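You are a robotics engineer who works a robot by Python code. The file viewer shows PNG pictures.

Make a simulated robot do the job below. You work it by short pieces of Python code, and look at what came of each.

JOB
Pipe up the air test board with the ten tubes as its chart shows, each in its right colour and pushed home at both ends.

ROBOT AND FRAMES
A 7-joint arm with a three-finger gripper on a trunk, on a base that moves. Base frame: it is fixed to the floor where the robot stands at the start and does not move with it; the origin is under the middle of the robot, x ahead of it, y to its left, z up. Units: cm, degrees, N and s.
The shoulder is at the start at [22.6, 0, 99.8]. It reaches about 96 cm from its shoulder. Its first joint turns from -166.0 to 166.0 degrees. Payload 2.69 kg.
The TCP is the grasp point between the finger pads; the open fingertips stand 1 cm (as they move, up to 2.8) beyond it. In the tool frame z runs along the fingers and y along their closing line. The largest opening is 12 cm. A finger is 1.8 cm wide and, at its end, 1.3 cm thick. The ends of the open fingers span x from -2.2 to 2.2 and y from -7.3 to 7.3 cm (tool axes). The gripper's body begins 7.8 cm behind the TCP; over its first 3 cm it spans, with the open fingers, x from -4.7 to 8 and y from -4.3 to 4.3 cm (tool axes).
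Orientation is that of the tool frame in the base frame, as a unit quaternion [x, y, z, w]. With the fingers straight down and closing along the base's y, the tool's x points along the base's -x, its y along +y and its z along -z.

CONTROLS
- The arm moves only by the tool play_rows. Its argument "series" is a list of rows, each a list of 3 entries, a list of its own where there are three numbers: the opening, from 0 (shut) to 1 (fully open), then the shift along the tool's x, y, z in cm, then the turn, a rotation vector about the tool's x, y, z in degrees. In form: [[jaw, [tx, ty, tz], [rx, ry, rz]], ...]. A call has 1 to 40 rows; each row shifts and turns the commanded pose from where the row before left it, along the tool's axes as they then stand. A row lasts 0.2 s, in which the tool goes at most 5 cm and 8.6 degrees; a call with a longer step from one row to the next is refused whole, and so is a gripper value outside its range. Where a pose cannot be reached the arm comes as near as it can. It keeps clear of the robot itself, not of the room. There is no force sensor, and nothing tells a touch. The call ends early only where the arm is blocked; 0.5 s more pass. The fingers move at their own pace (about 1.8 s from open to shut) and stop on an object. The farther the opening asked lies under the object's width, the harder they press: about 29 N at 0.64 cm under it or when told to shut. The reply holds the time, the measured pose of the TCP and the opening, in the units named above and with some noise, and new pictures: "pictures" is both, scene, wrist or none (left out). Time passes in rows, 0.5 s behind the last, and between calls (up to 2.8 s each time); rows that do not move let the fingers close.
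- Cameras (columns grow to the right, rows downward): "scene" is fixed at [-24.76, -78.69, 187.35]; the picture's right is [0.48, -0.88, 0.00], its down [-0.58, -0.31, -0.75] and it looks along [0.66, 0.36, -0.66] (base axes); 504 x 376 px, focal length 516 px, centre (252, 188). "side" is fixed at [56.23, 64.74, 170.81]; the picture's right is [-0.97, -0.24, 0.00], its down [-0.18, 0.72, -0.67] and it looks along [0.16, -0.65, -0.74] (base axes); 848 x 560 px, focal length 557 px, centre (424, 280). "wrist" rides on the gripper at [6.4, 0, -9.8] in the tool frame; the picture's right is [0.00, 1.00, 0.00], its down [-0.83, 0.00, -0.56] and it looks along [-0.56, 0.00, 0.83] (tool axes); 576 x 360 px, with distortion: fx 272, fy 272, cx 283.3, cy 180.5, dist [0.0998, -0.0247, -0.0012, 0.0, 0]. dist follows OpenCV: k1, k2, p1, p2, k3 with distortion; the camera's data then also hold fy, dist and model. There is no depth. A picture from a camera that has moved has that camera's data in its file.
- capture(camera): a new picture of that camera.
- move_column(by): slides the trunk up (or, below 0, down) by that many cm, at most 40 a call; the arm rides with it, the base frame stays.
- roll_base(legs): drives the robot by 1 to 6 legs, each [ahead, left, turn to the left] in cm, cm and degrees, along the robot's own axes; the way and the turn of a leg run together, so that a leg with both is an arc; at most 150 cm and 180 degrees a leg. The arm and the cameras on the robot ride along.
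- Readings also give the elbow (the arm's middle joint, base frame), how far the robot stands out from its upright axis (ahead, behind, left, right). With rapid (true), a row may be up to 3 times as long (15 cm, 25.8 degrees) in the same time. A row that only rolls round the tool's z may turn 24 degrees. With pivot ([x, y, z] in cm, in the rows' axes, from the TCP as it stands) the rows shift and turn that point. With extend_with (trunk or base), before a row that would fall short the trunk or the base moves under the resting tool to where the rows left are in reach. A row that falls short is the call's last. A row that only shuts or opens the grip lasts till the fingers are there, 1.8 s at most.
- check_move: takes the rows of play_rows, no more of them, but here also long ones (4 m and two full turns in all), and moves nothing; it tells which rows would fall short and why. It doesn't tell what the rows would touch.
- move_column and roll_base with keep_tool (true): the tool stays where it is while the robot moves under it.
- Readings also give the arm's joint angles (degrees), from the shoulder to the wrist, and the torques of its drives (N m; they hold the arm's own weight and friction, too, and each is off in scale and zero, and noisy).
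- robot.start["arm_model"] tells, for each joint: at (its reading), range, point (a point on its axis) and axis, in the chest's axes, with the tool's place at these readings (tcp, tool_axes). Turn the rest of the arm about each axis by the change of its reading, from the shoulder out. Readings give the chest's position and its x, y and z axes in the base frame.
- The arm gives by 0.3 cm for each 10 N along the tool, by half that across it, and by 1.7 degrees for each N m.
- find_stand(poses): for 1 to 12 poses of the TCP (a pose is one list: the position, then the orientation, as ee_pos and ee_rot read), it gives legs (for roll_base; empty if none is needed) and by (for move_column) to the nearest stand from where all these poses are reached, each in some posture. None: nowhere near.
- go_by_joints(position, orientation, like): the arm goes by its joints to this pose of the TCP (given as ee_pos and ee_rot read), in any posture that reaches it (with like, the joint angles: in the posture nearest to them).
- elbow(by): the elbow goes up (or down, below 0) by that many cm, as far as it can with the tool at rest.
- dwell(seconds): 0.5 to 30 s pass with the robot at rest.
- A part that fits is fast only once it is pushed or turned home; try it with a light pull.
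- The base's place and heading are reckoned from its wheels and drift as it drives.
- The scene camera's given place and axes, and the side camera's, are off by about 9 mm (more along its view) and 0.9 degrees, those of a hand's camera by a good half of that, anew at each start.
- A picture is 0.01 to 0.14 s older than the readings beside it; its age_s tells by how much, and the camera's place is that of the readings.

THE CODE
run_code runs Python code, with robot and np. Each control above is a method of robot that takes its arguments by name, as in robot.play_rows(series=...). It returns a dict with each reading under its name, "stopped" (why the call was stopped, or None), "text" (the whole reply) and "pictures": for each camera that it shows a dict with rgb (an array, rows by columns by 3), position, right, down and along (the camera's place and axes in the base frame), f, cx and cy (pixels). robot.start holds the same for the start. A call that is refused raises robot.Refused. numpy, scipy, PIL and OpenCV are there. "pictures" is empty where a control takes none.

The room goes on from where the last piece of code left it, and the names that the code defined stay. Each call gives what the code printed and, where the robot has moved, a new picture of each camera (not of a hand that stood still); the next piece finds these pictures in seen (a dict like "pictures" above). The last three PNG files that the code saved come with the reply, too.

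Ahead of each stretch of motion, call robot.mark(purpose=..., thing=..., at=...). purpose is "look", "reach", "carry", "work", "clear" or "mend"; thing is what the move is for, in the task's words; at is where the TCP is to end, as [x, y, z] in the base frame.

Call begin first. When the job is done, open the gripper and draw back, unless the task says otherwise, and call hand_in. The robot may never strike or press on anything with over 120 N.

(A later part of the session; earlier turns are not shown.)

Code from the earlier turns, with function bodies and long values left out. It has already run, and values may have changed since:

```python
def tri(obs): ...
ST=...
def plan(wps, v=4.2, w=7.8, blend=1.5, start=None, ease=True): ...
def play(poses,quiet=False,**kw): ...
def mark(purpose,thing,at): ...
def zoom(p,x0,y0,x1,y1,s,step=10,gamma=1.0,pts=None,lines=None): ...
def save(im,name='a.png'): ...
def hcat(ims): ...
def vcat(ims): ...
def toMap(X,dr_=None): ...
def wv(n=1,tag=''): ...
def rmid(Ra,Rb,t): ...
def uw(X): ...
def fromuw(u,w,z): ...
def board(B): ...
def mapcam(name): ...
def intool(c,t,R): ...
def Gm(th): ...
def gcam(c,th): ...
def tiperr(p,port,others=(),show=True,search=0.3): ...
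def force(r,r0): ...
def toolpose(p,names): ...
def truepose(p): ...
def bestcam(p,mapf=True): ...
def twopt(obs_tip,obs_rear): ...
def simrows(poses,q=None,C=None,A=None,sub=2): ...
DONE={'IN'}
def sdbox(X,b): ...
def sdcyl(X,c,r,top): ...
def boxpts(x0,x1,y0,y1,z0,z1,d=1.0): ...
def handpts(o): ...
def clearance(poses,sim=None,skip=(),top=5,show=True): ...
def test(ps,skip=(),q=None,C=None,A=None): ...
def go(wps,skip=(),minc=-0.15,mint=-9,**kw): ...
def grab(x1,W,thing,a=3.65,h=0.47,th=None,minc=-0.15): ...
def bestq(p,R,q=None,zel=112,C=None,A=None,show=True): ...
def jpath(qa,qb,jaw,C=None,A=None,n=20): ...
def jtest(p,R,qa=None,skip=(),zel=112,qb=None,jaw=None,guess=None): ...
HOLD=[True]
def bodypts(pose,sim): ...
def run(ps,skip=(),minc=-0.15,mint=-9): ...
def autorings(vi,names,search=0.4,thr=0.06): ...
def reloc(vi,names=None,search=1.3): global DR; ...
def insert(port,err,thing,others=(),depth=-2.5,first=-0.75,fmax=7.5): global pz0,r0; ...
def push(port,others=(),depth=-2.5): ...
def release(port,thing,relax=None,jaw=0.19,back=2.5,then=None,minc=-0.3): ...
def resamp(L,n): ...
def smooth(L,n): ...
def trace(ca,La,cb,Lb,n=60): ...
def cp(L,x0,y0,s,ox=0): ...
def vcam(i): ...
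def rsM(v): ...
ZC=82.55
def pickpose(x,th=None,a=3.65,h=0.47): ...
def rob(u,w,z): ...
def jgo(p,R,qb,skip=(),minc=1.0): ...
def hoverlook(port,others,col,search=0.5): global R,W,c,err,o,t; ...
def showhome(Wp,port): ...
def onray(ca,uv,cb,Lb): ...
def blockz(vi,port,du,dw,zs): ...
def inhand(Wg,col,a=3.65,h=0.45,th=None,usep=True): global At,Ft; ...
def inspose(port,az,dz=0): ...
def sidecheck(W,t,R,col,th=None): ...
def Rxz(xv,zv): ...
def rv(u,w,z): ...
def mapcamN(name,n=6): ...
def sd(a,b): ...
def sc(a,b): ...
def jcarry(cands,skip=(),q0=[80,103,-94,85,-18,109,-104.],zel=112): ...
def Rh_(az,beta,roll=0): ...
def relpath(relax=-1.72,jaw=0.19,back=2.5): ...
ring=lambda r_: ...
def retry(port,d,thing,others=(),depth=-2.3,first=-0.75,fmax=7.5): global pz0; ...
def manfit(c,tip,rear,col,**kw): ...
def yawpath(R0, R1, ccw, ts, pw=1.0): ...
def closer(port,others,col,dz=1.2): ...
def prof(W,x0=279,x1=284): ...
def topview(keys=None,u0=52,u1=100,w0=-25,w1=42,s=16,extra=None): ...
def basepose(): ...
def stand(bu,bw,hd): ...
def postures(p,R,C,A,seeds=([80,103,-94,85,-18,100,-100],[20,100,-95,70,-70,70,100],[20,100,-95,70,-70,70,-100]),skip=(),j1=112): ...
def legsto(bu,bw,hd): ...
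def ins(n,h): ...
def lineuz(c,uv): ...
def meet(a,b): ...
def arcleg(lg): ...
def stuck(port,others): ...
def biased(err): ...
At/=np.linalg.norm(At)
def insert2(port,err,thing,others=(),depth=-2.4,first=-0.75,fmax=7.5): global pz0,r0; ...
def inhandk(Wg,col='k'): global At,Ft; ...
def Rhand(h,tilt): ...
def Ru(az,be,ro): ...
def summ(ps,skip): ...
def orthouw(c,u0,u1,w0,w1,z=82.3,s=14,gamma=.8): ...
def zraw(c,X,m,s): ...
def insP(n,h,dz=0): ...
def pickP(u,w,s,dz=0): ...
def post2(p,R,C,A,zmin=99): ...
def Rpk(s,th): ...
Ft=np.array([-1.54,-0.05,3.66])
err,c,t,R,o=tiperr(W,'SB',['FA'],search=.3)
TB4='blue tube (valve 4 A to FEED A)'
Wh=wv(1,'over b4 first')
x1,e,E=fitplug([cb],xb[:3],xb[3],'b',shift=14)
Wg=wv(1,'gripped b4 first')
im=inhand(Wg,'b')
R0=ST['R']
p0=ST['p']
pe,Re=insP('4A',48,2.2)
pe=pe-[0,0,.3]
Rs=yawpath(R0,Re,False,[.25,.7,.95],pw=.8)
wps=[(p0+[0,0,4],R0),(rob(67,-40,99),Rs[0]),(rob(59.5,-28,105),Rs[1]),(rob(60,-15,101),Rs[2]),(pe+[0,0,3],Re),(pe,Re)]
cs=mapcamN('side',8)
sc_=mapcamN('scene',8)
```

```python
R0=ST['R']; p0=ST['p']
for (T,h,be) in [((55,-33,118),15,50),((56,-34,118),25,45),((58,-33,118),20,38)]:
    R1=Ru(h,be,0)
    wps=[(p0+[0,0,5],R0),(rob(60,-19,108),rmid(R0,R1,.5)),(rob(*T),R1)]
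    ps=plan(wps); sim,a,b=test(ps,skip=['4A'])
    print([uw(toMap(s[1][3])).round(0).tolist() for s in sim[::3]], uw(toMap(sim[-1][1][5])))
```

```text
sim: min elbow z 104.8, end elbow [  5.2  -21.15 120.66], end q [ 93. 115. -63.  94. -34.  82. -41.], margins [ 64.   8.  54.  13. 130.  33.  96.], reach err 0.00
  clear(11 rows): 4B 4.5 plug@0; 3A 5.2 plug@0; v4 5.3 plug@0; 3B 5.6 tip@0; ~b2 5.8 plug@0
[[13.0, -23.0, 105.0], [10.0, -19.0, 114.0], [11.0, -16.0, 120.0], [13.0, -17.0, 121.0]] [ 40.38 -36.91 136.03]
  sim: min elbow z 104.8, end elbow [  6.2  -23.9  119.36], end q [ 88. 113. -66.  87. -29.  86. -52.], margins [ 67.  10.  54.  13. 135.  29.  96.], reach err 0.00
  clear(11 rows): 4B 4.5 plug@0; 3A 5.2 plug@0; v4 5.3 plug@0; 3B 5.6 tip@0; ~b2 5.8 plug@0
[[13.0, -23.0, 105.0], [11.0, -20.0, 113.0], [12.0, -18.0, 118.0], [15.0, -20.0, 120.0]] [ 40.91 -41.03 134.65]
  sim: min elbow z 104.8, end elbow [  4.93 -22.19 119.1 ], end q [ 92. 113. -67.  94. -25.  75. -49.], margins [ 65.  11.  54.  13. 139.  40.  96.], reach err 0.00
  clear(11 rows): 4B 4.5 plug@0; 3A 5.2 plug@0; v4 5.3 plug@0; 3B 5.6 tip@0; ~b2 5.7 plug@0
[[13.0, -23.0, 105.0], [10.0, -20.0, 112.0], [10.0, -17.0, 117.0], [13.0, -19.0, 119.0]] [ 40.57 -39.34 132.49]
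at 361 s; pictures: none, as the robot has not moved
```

```python
R1=Ru(20,45,0)
wps=[(p0+[0,0,5],R0),(rob(60,-20,108),rmid(R0,R1,.5)),(rob(58,-32,118),R1)]
mark('mend',TB4,wps[-1][0]); r=go(wps,skip=['4A'],v=3.8)
cs=mapcamN('side',1); sc_=mapcamN('scene',1)
save(hcat([zoom(cs,440,40,660,320,3,step=20,gamma=.8),zoom(sc_,200,140,400,360,3.8,step=20,gamma=.8)]),'a.png')
```

```text
sim: min elbow z 104.7, end elbow [  5.86 -22.78 120.08], end q [ 90. 114. -65.  94. -30.  79. -45.], margins [ 66.   9.  54.  13. 134.  36.  96.], reach err 0.00
  clear(12 rows): 4B 4.3 plug@0; v4 5.0 plug@0; 3A 5.2 plug@0; 3B 5.4 tip@0; ~b2 5.7 plug@0
t 363.8 pos [ 42.2  -49.17 118.43] err [-0.12  0.17  0.43] rot err [-0.02 -0.03 -0.17] open 1.3 stopped None
  q [88.2, 111.2, -61.6, 93.0, -33.9, 81.5, -41.2] elbow [5.6, -24.04, 118.27] chest z 103.7
at 364 s; pictures: scene, wrist, side, a.png
```

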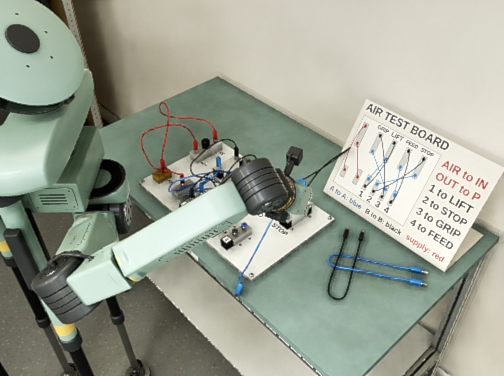

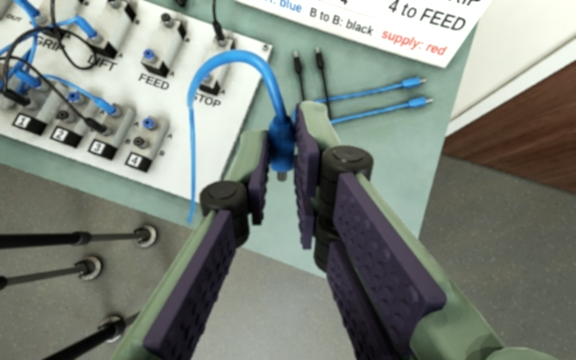

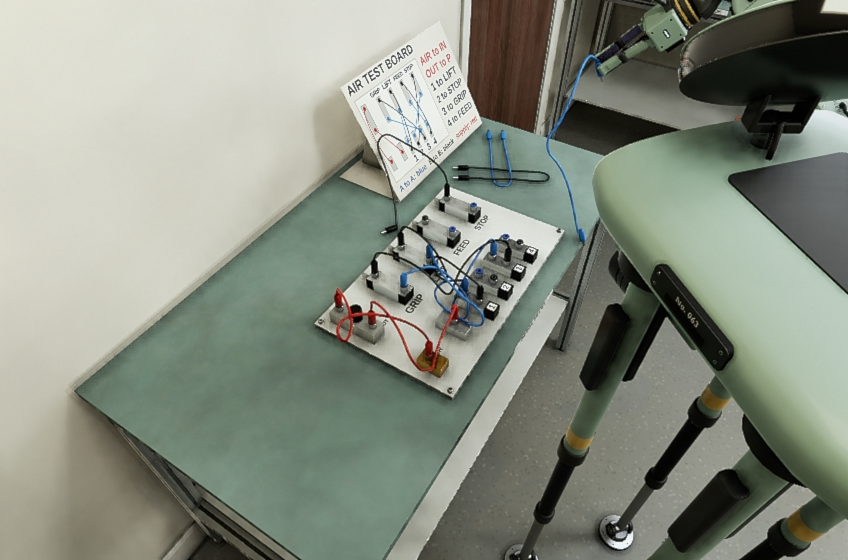

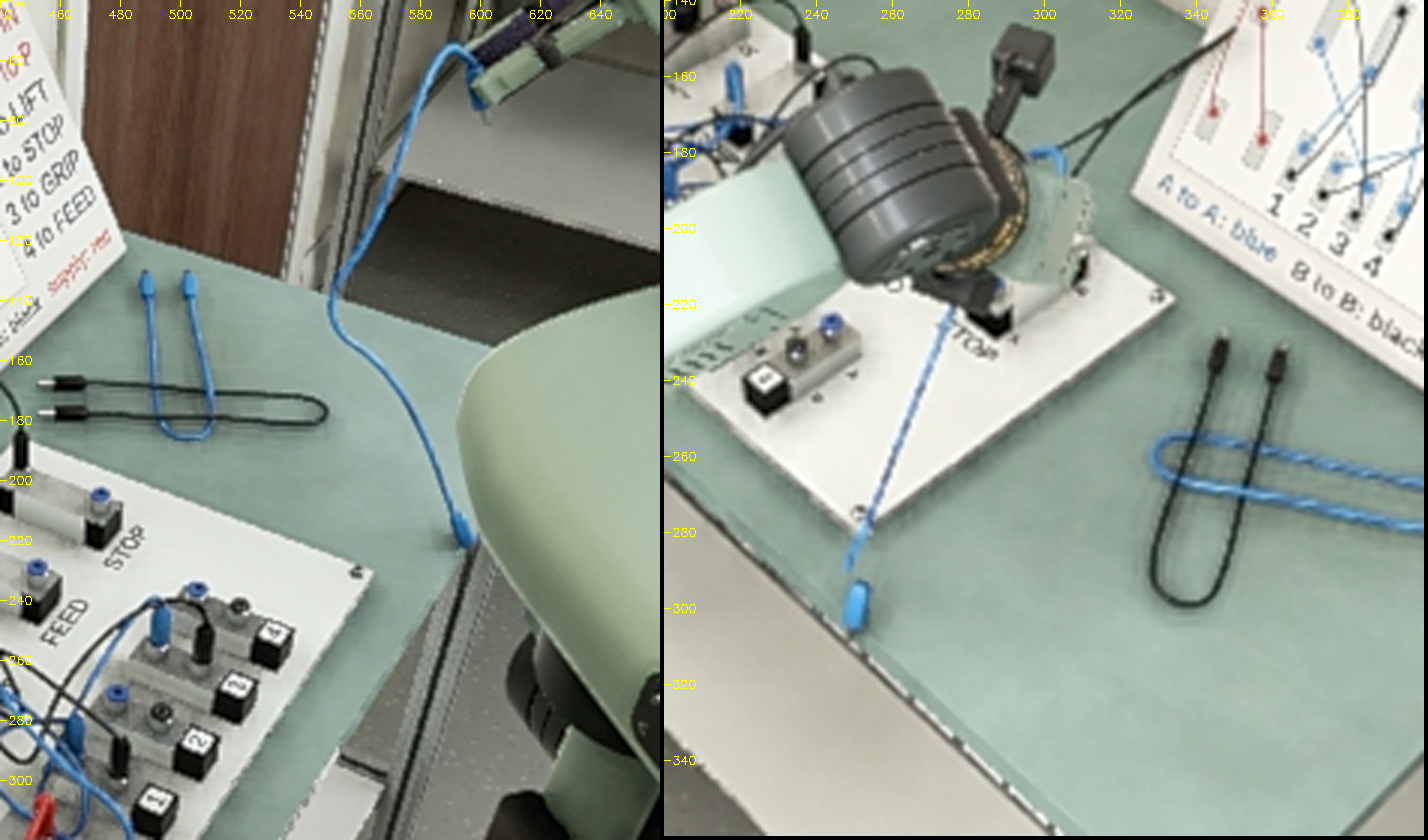

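```python
ims=[]
for i in range(3):
    cs=mapcamN('side',1); sc_=mapcamN('scene',1)
    ims.append(vcat([zoom(cs,555,170,615,240,7,gamma=.8),zoom(sc_,220,255,280,320,7,gamma=.8)]))
save(hcat(ims),'a.png')
```

```text
at 367 s; pictures: a.png
```

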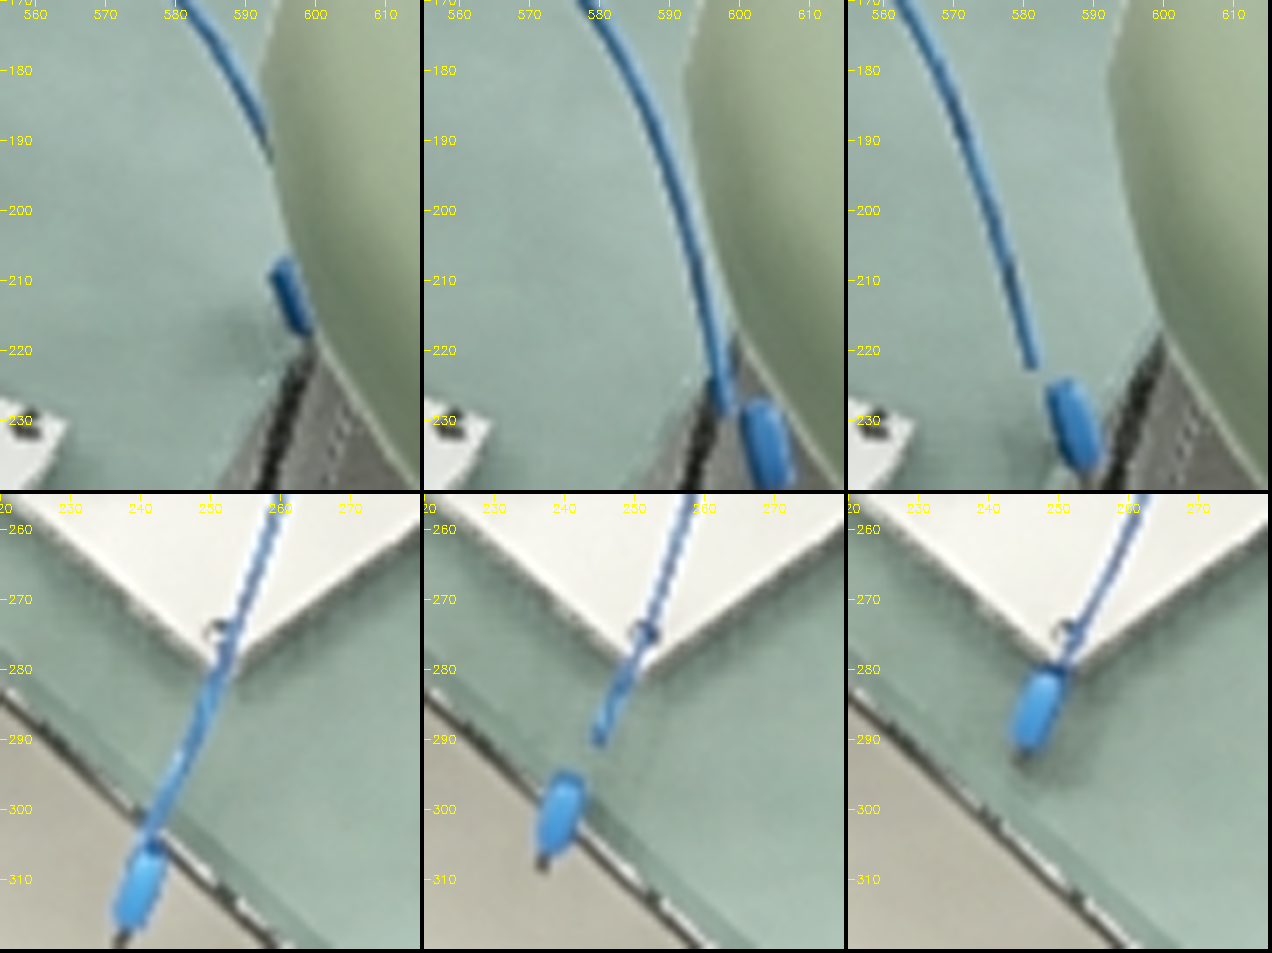

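```python
X,e=tri([(cs,np.array([597,227.])),(sc_,np.array([242,303.]))]); print(uw(X),e)
R1=ST['R']
wps=[(rob(68.5,-44,118),R1),(rob(69,-44,112),R1),(rob(68.5,-39,104),Ru(25,38,0))]
r=go(wps,v=2.8)
cs=mapcamN('side',1); sc_=mapcamN('scene',1)
save(hcat([zoom(cs,440,40,660,280,3.5,step=20,gamma=.8),zoom(sc_,220,160,420,360,4.2,step=20,gamma=.8)]),'a.png')
```

```text
[ 49.71 -23.5   83.6 ] [np.float64(1.3289906584640458), np.float64(1.2756302947633773)]
  sim: min elbow z 105.8, end elbow [ 11.17 -33.85 105.8 ], end q [ 70.  91. -69.  85. -51.  77. -50.], margins [ 78.  14.  78.  56. 113.  25. 122.], reach err 0.00
  clear(13 rows): table 17.3 plug@12; v2 23.9 upper@0; coil2 23.9 upper@0; v1 24.2 upper@0; coil1 24.2 upper@0
t 373.2 pos [ 49.77 -59.47 104.36] err [-0.    0.05  0.36] rot err [-0.09 -0.37 -0.25] open 1.3 stopped None
  q [71.0, 95.0, -72.7, 84.1, -45.9, 74.2, -52.0] elbow [10.82, -33.42, 107.31] chest z 103.32
at 374 s; pictures: scene, wrist, side, a.png
```

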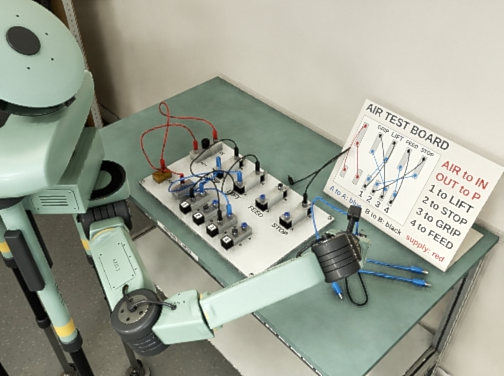

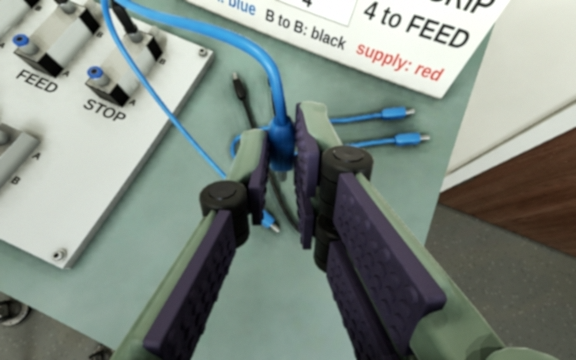

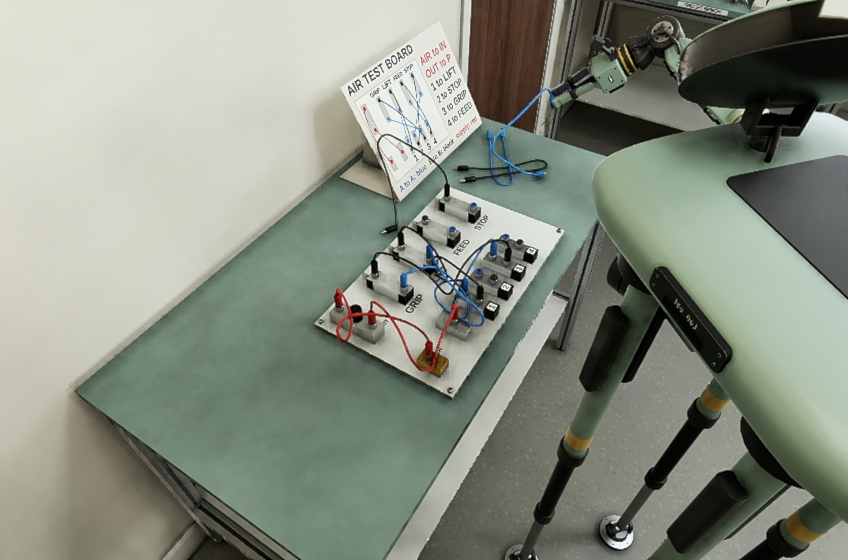

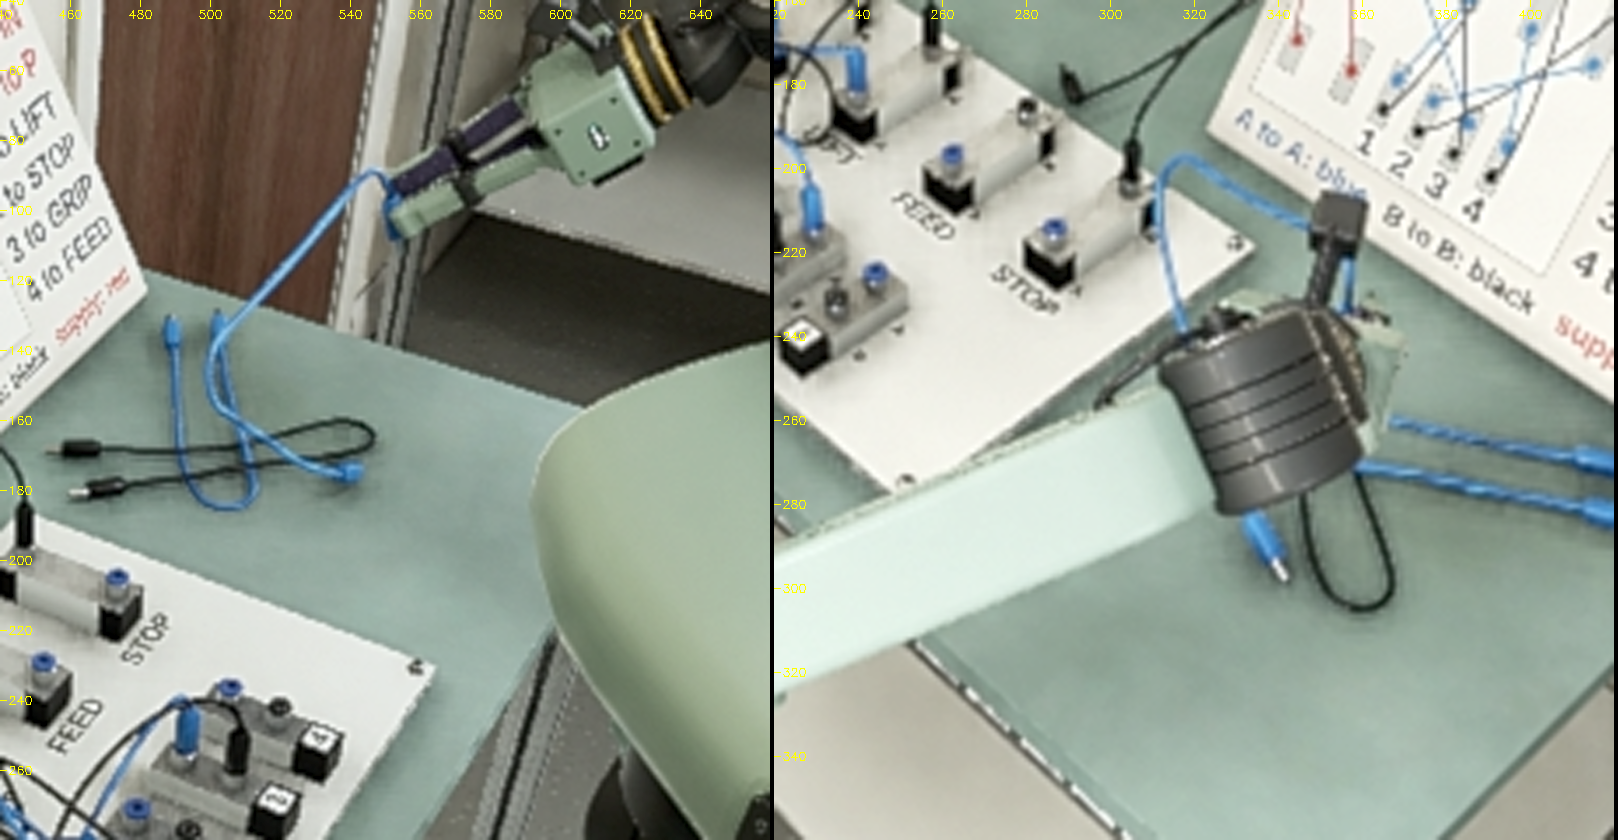

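```python
R0=ST['R']
pe,Re=insP('4A',42,2.2); pe=pe+rv(.2,.1,-.05)
wps=[(rob(65,-30,99),Ru(22,30,0)),(rob(62.5,-18,96.5),Ru(32,22,0)),(pe+[0,0,1.6]+rv(0,-1.5,0),Re),(pe,Re)]
ps=plan(wps,v=3.6); sim,a,b=test(ps,skip=['4A']); print([uw(toMap(s[1][3])).round(0).tolist() for s in sim[::3]])
pi_,_=insP('4A',42,-1.6); ps3=ps+plan([(pi_,Re,.19)],start=ps[-1]); sim3=simrows(ps3); clearance(ps3[-1:],sim3[-1:],skip=['4A'],top=7); print(uw(toMap(sim3[-1][1][3])),sim3[-1][0].round(0))
```

```text
sim: min elbow z 91.8, end elbow [  3.37 -22.39  91.8 ], end q [ 93.  71. -87. 138. -51.  54. -51.], margins [ 70.  30.  60.   9. 113.  43. 121.], reach err 0.00
  clear(12 rows): 4B 3.4 plug@11; v4 3.7 plug@11; 3A 4.7 tip@11; 3B 4.8 tip@11; ~b2 5.2 tip@11
[[22.0, -27.0, 107.0], [14.0, -24.0, 101.0], [11.0, -21.0, 96.0], [12.0, -20.0, 93.0]]
  clear(1 rows): v4 -0.0 plug@0; 4B 1.0 tip@0; board 2.3 plug@0; coil4 2.6 tip@0; table 3.5 plug@0; v3 3.8 tip@0; 3A 3.9 tip@0
[ 11.67 -18.72  89.89] [ 95.  68. -93. 137. -54.  55. -55.]
at 374 s; pictures: none, as the robot has not moved
```

```python
pe,Re=insP('4A',46,2.2); pe=pe+rv(.2,.1,-.05)
wps=[(rob(65,-30,99),Ru(24,30,0)),(rob(63,-18,96.5),Ru(36,22,0)),(pe+[0,0,1.6]+rv(0,-1.5,0),Re),(pe,Re)]
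mark('carry',TB4,pe); r=go(wps,skip=['4A'],v=3.6)
hoverlook('4A',['FA','2A'],'b')
cs=mapcamN('side',2); sc_=mapcamN('scene',2); save(hcat([zoom(cs,420,120,620,300,4.5,step=20,gamma=.8),zoom(sc_,200,160,380,330,4.5,step=20,gamma=.8)]),'b.png')
```

```text
sim: min elbow z 91.5, end elbow [  4.32 -23.7   91.47], end q [ 91.  70. -85. 135. -49.  58. -54.], margins [ 73.  31.  62.  12. 115.  43. 118.], reach err 0.00
  clear(11 rows): 4B 3.4 plug@10; v4 3.7 plug@10; 3A 4.9 tip@10; 3B 4.9 tip@10; ~b2 5.4 tip@10
t 376.3 pos [ 55.65 -29.03  93.46] err [0.05 0.1  0.23] rot err [-0.   -0.11 -0.01] open 1.3 stopped None
  q [90.6, 69.9, -85.5, 135.2, -49.0, 58.4, -53.8] elbow [4.51, -23.46, 91.62] chest z 103.75
  view 104 over 4A cam-cmd [-0.23 -0.14  0.14] [-0.01 -0.22 -0.07]
  ring 4A [281.11 201.01] 0.015  ring FA [335.42  93.19] 0.024  ring 2A [178.13 111.14] 0.02
  pnp [ 0.04  0.08  0.03  0.01 -0.05  0.08] 0.2 tip-port (u,w,z) [ 0.06 -0.01  2.33] axis [ 0.  0. -1.]
at 376 s; pictures: scene, wrist, side, a.png, b.png
```

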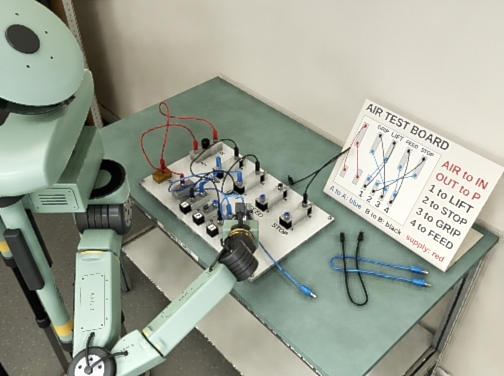

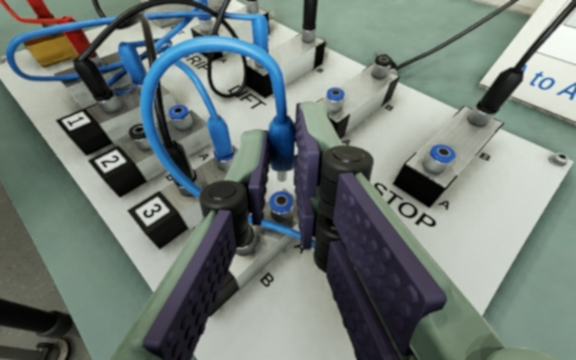

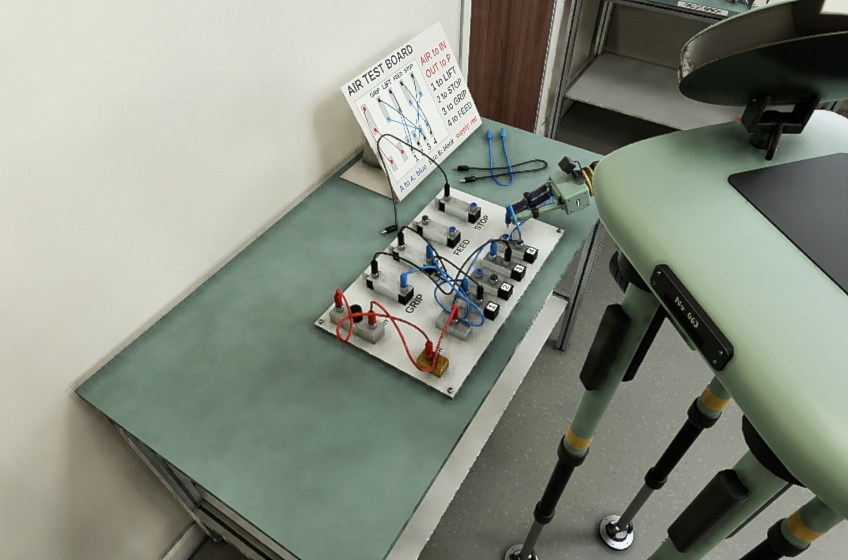

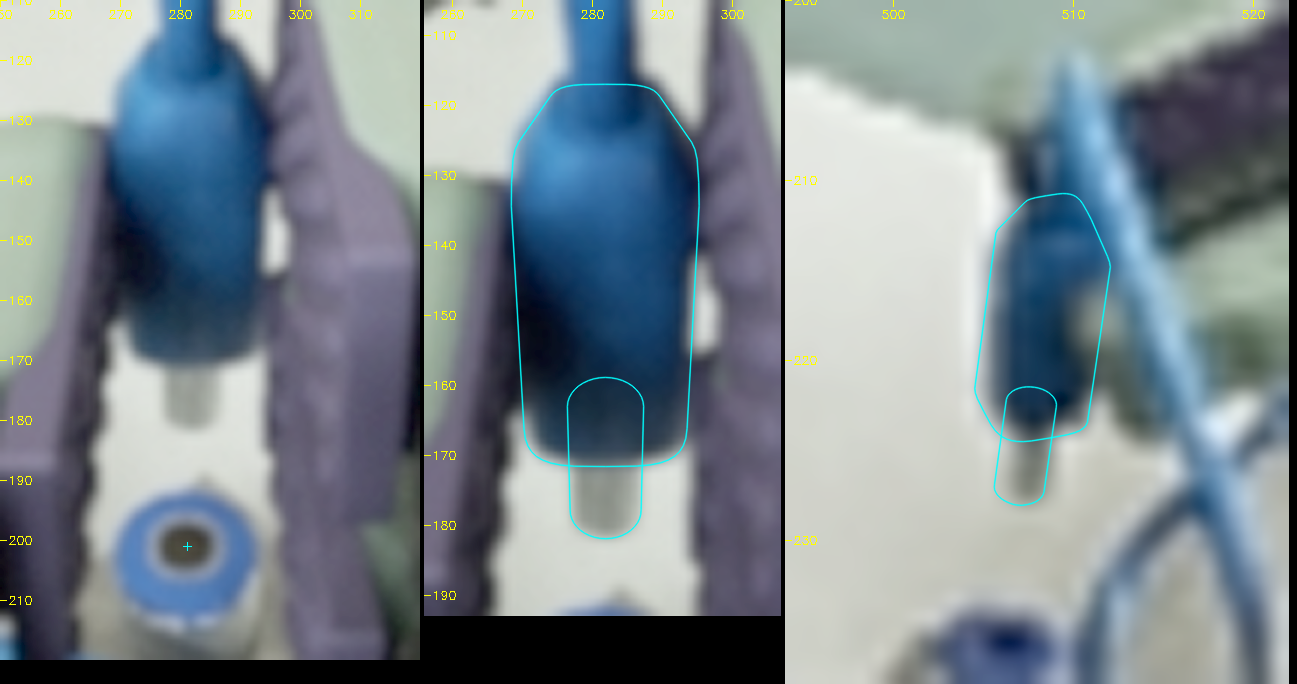

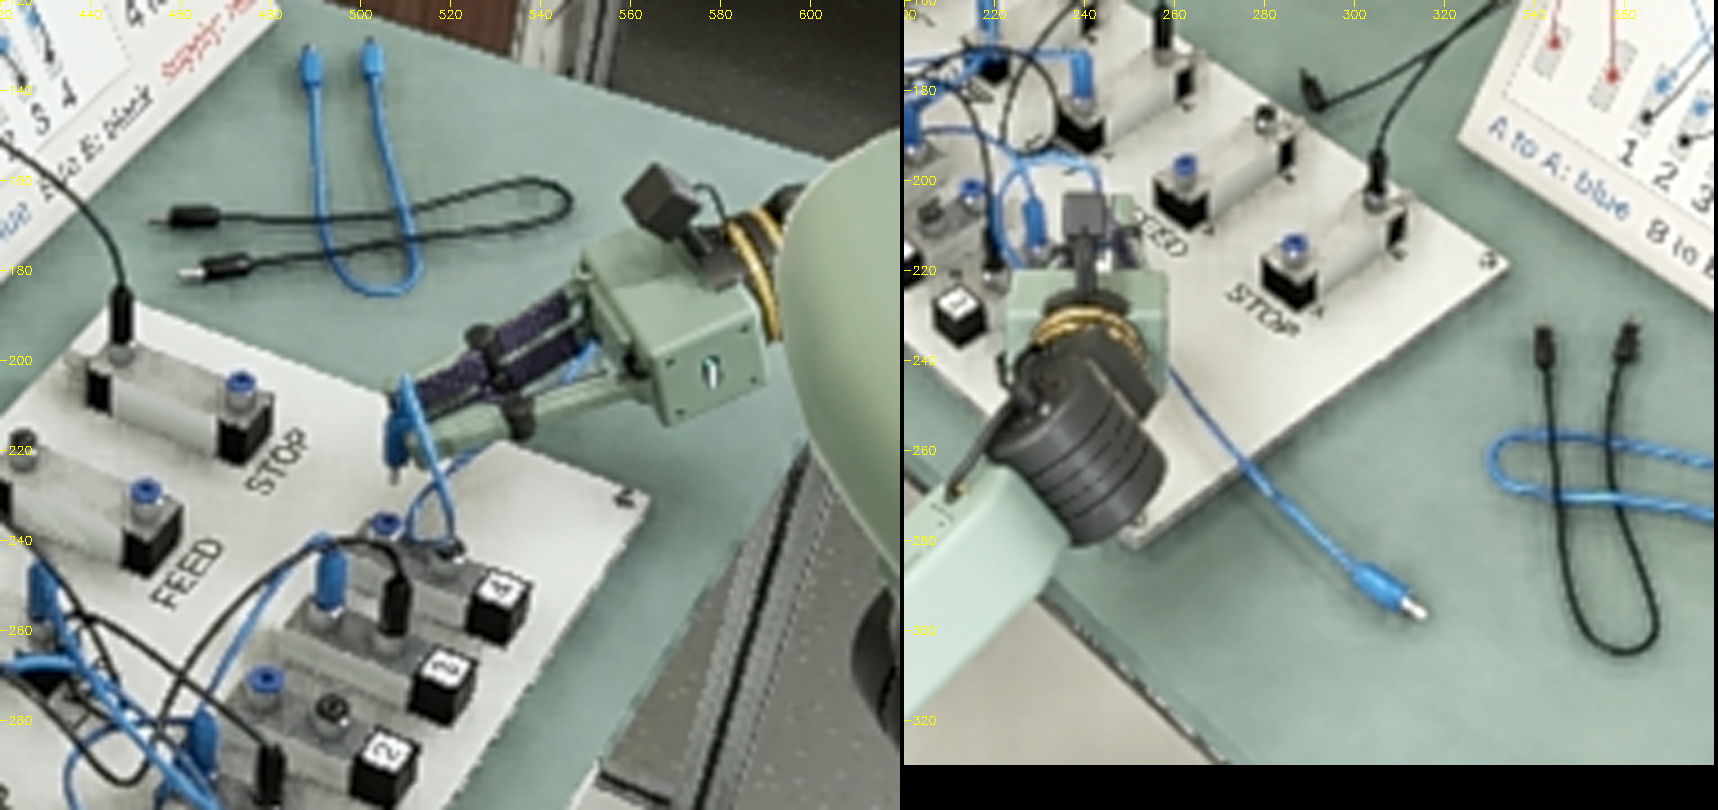

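```python
Wp=insert('4A',biased(err),TB4,depth=-2.4); showhome(Wp,'4A')
cs=mapcamN('side',4); sc_=mapcamN('scene',4); save(hcat([zoom(cs,470,170,600,290,7,step=20,gamma=.8),zoom(sc_,200,180,340,320,6,step=20,gamma=.8)]),'b.png')
```

```text
entered: F [ 0.36  0.37 -3.48] err [-0.07 -0.01  0.52] open 1.3
  pushed: F [ -1.85   1.85 -22.11] err [-0.08  0.1   1.1 ] open 1.3
  view 105 home 4A cam-cmd [-0.3   0.02  0.97] [ 0.44 -1.7  -0.26]
at 379 s; pictures: scene, wrist, side, a.png, b.png
```

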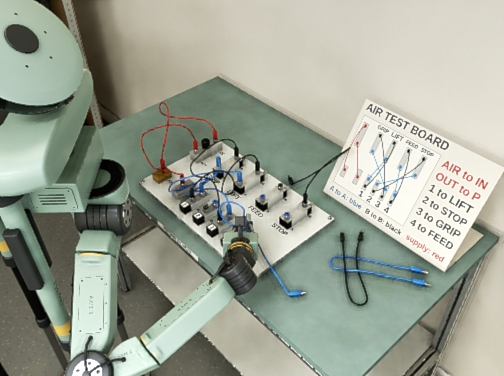

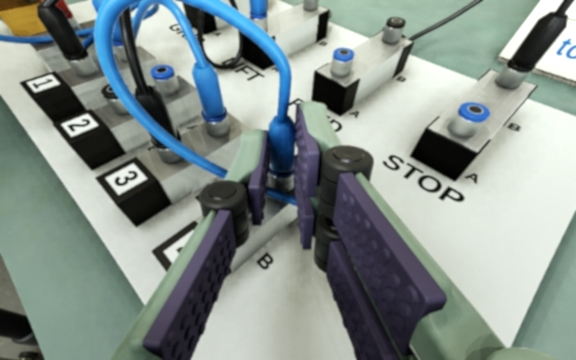

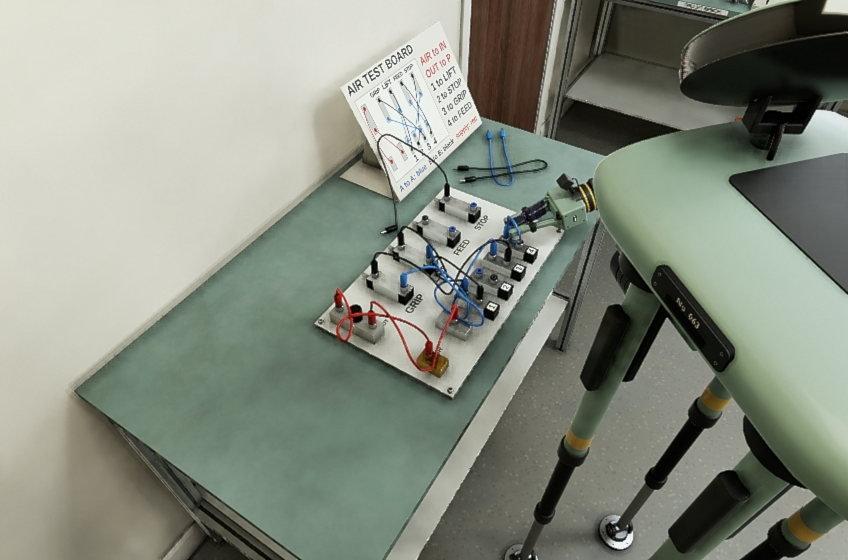

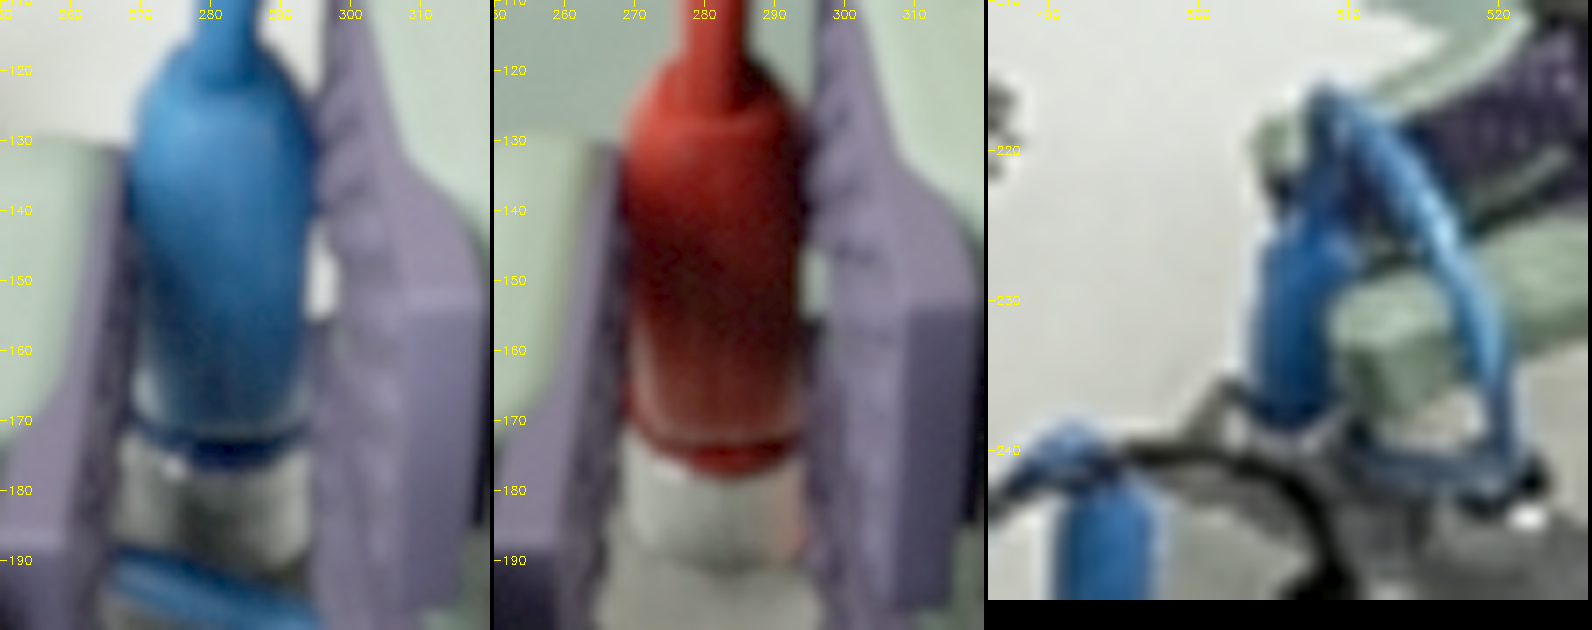

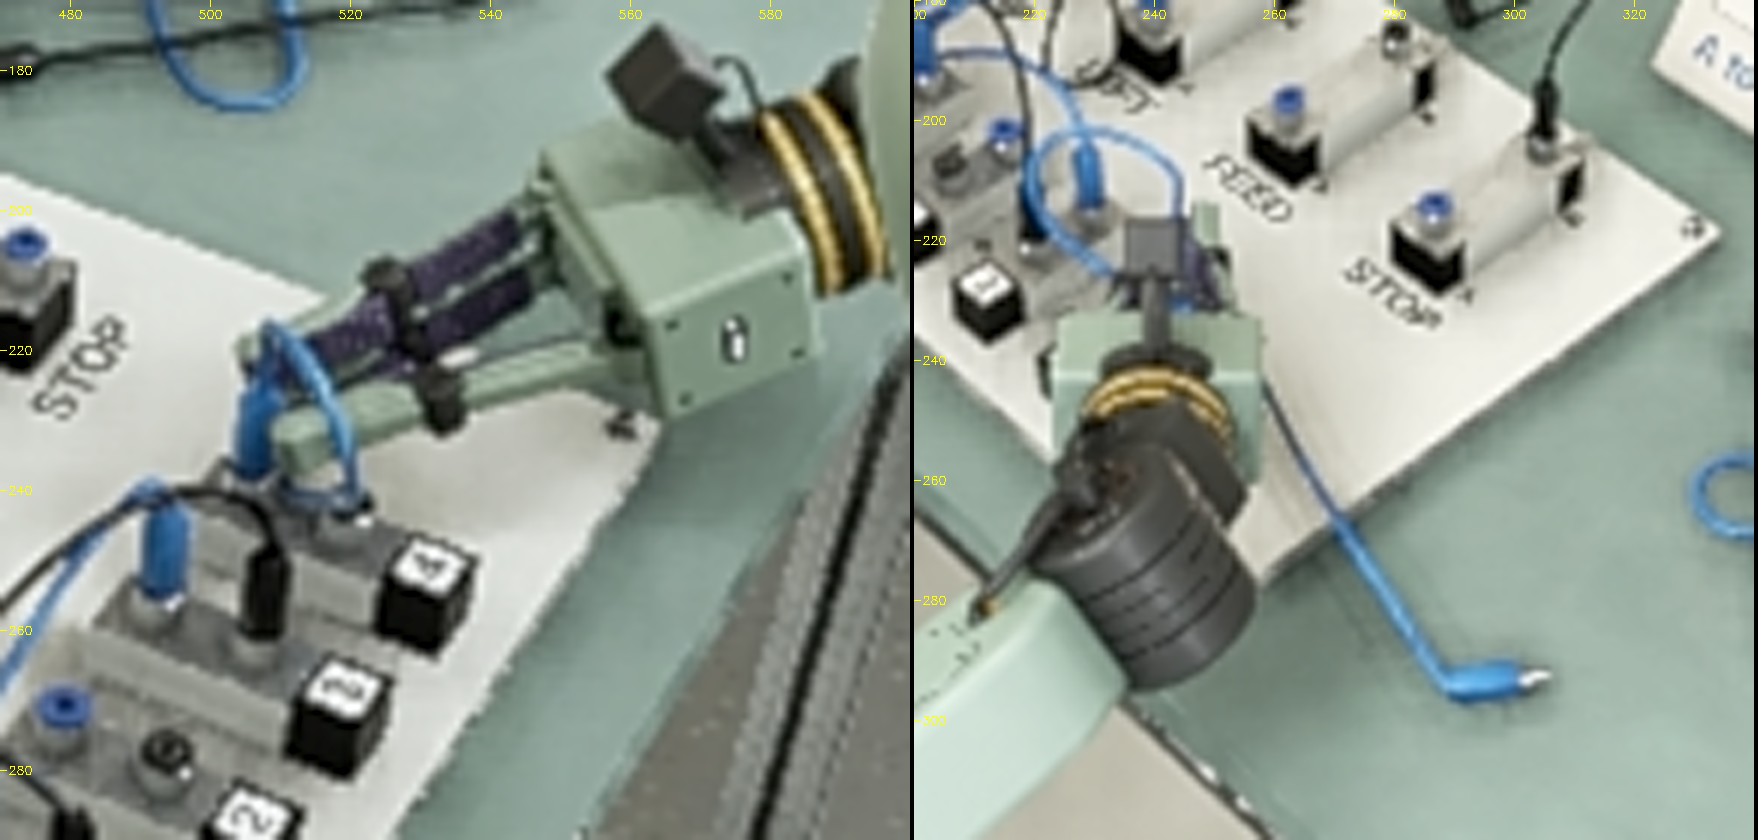

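```python
xb=manfit(sc_,(305.5,292.5),(288.5,294.3),'b')
xx=xb.copy(); xx[3]-=22
pp,Rp=pickpose(xx); pre,w0,bk=relpath(); R_=ST['R']
Rs=yawpath(R_,Rp,True,[.25,.75])
then=[(w0[0]+bk*3+[0,0,1.5],R_,.21),(w0[0]+bk*3+rv(2,-6,6),Rs[0],.22),(pp+rv(-1,3,9),Rs[1]),(pp+[0,0,3.3],Rp)]
DONE.add('4A'); HOLD[0]=False
ps=pre+plan([w0]+then,start=pre[-1],v=3.8,blend=1.0)
sim,a,b=test(ps,skip=['4A']); clearance(ps[5:],sim[5:],top=7)
assert min(v[0] for k,v in b.items() if k[0]!='~')>0.2 and a[2]<.3
mark('reach',TB4,pp); r=play(ps)
Wh=wv(1,'over b4 second'); cb=bestcam(Wh); sc_=mapcamN('scene',2); cs=mapcamN('side',2)
save(hcat([orthouw(cb,54,70,-38,-18,z=82.5,s=36),zoom(cs,470,170,600,290,5,step=20,gamma=.8)]),'a.png')
```

```text
fit [ 49.42 -48.9   82.55 -55.46   0.     0.  ] [ 62.48 -30.48  82.55] 0.33 len 4.28
  sim: min elbow z 89.5, end elbow [  9.55 -31.93 109.78], end q [  74.   99.  -82.  130.  -97.   85. -106.], margins [68. 22. 55. 13. 67. 17. 66.], reach err 0.00
  clear(21 rows): v4 0.7 tip@0; 4B 0.8 tip@1; coil4 2.5 tip@1; board 3.1 tip@1; table 3.4 tip@20
  clear(16 rows): table 3.4 tip@15; board 6.8 tip@14; 4A 6.8 tip@0; coil4 6.9 tip@0; 4B 7.0 tip@0; v4 7.3 tip@0; 3B 10.8 tip@0
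t 384.0 pos [ 46.64 -46.91  88.98] err [0.08 0.07 0.26] rot err [-0.14 -0.03 -0.01] open 2.55 stopped None
  q [74.0, 96.4, -80.5, 129.8, -98.2, 87.3, -106.7] elbow [9.68, -32.19, 108.44] chest z 103.83
  view 106 over b4 second cam-cmd [ 0.06 -0.04  0.32] [ 0.09 -0.06  0.14]
at 384 s; pictures: scene, wrist, side, a.png
```

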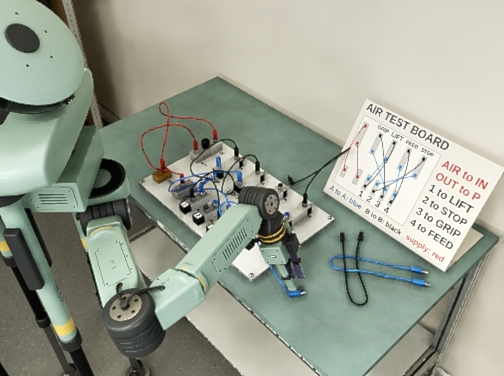

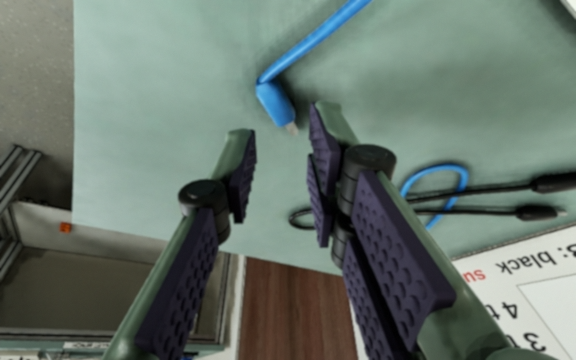

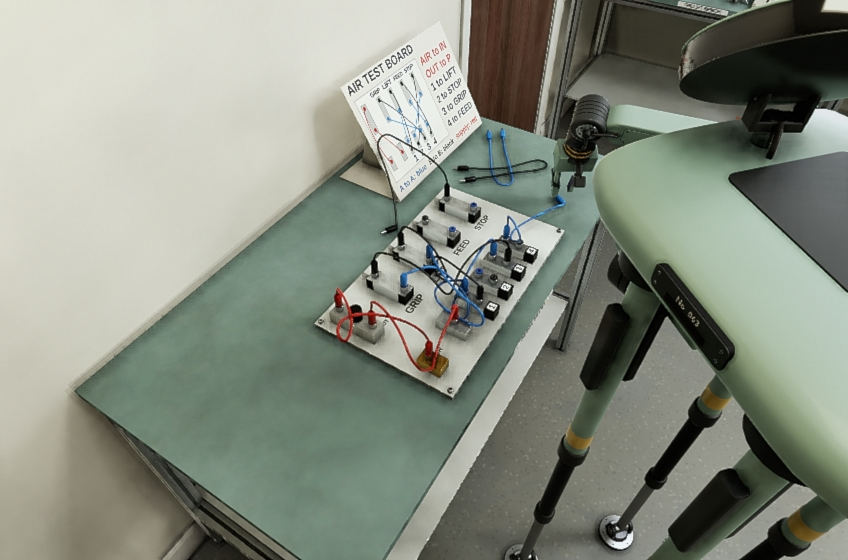

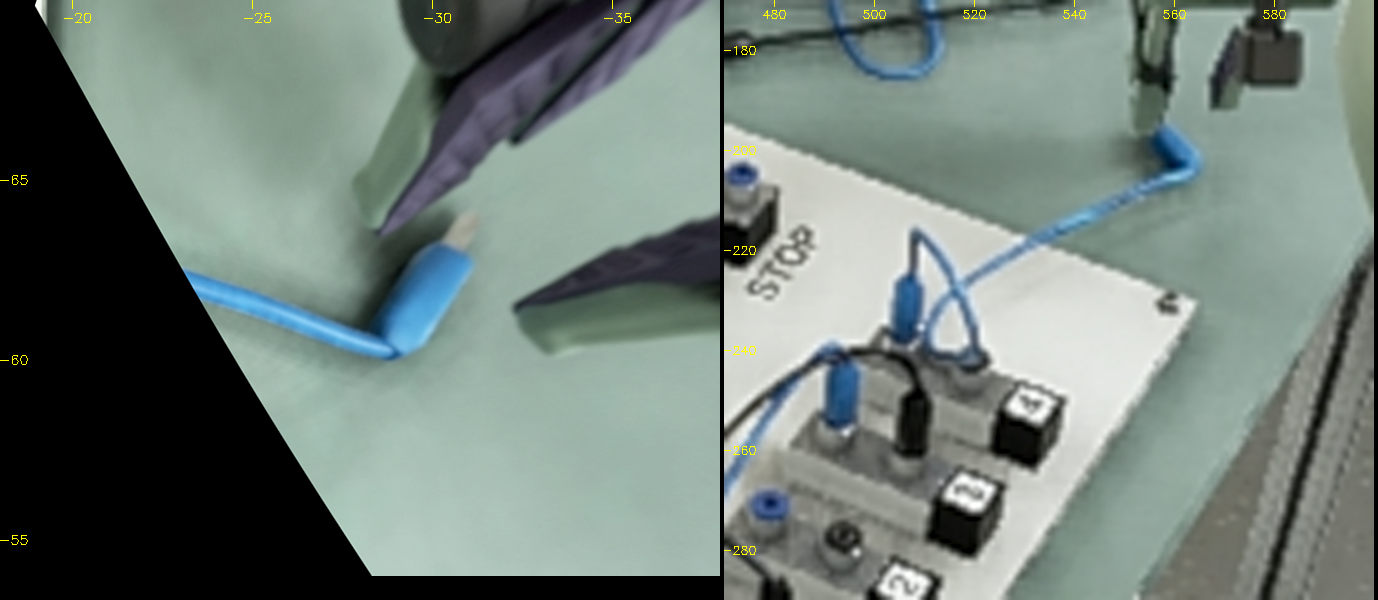

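```python
s_=-85; a_=np.array([np.cos(np.radians(s_)),np.sin(np.radians(s_))]); l_=np.array([-a_[1],a_[0]]); Rr=np.array([60.2,-28.8])
t,R=truepose(Wh)
def cmdpick(Fuw,s,dz=0):
    pp,Rp=pickpose(np.r_[fromuw(Fuw[0],Fuw[1],ZC),s-18.69,0,0]); return pp-(t-ST['p'])+[0,0,dz],ST['R']@R.T@Rp
p1,Rc=cmdpick(Rr+2.6*a_+1.35*l_,s_,.12); p2,_=cmdpick(Rr+2.6*a_+2.0*l_,s_,.12)
ps=plan([(p1+[0,0,1.8],Rc,.385),(p1,Rc,.385)],v=1.8,blend=.4)
ps+=[(p1+(p2-p1)*k,Rc,.385+(.19-.385)*k) for k in(.33,.66,1.0)]
r=run(ps,minc=-.35)
Wh=wv(1,'astride b4 second'); cb=bestcam(Wh)
save(hcat([orthouw(cb,56,70,-36,-22,z=82.5,s=45),zoom(Wh,230,60,340,210,5,gamma=.7)]),'a.png')
```

```text
sim: min elbow z 108.1, end elbow [ 13.58 -35.3  108.14], end q [  66.   97.  -87.  126. -103.   93.  -77.], margins [91. 26. 60. 17. 61. 21. 70.], reach err 0.00
  clear(9 rows): table -0.0 tip@8; board 6.7 knuckle@5; 4A 10.0 cam@8; coil4 10.4 cam@8; v4 10.5 cam@6
t 386.0 pos [ 47.43 -47.61  85.59] err [0.11 0.09 0.34] rot err [ 0.   -0.03 -0.2 ] open 2.09 stopped None
  q [66.1, 97.4, -87.4, 126.2, -102.0, 92.4, -76.7] elbow [13.58, -35.03, 108.53] chest z 103.82
  view 107 astride b4 second cam-cmd [0.04 0.05 0.49] [-0.1  -0.03 -0.09]
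at 386 s; pictures: scene, wrist, side, a.png
```

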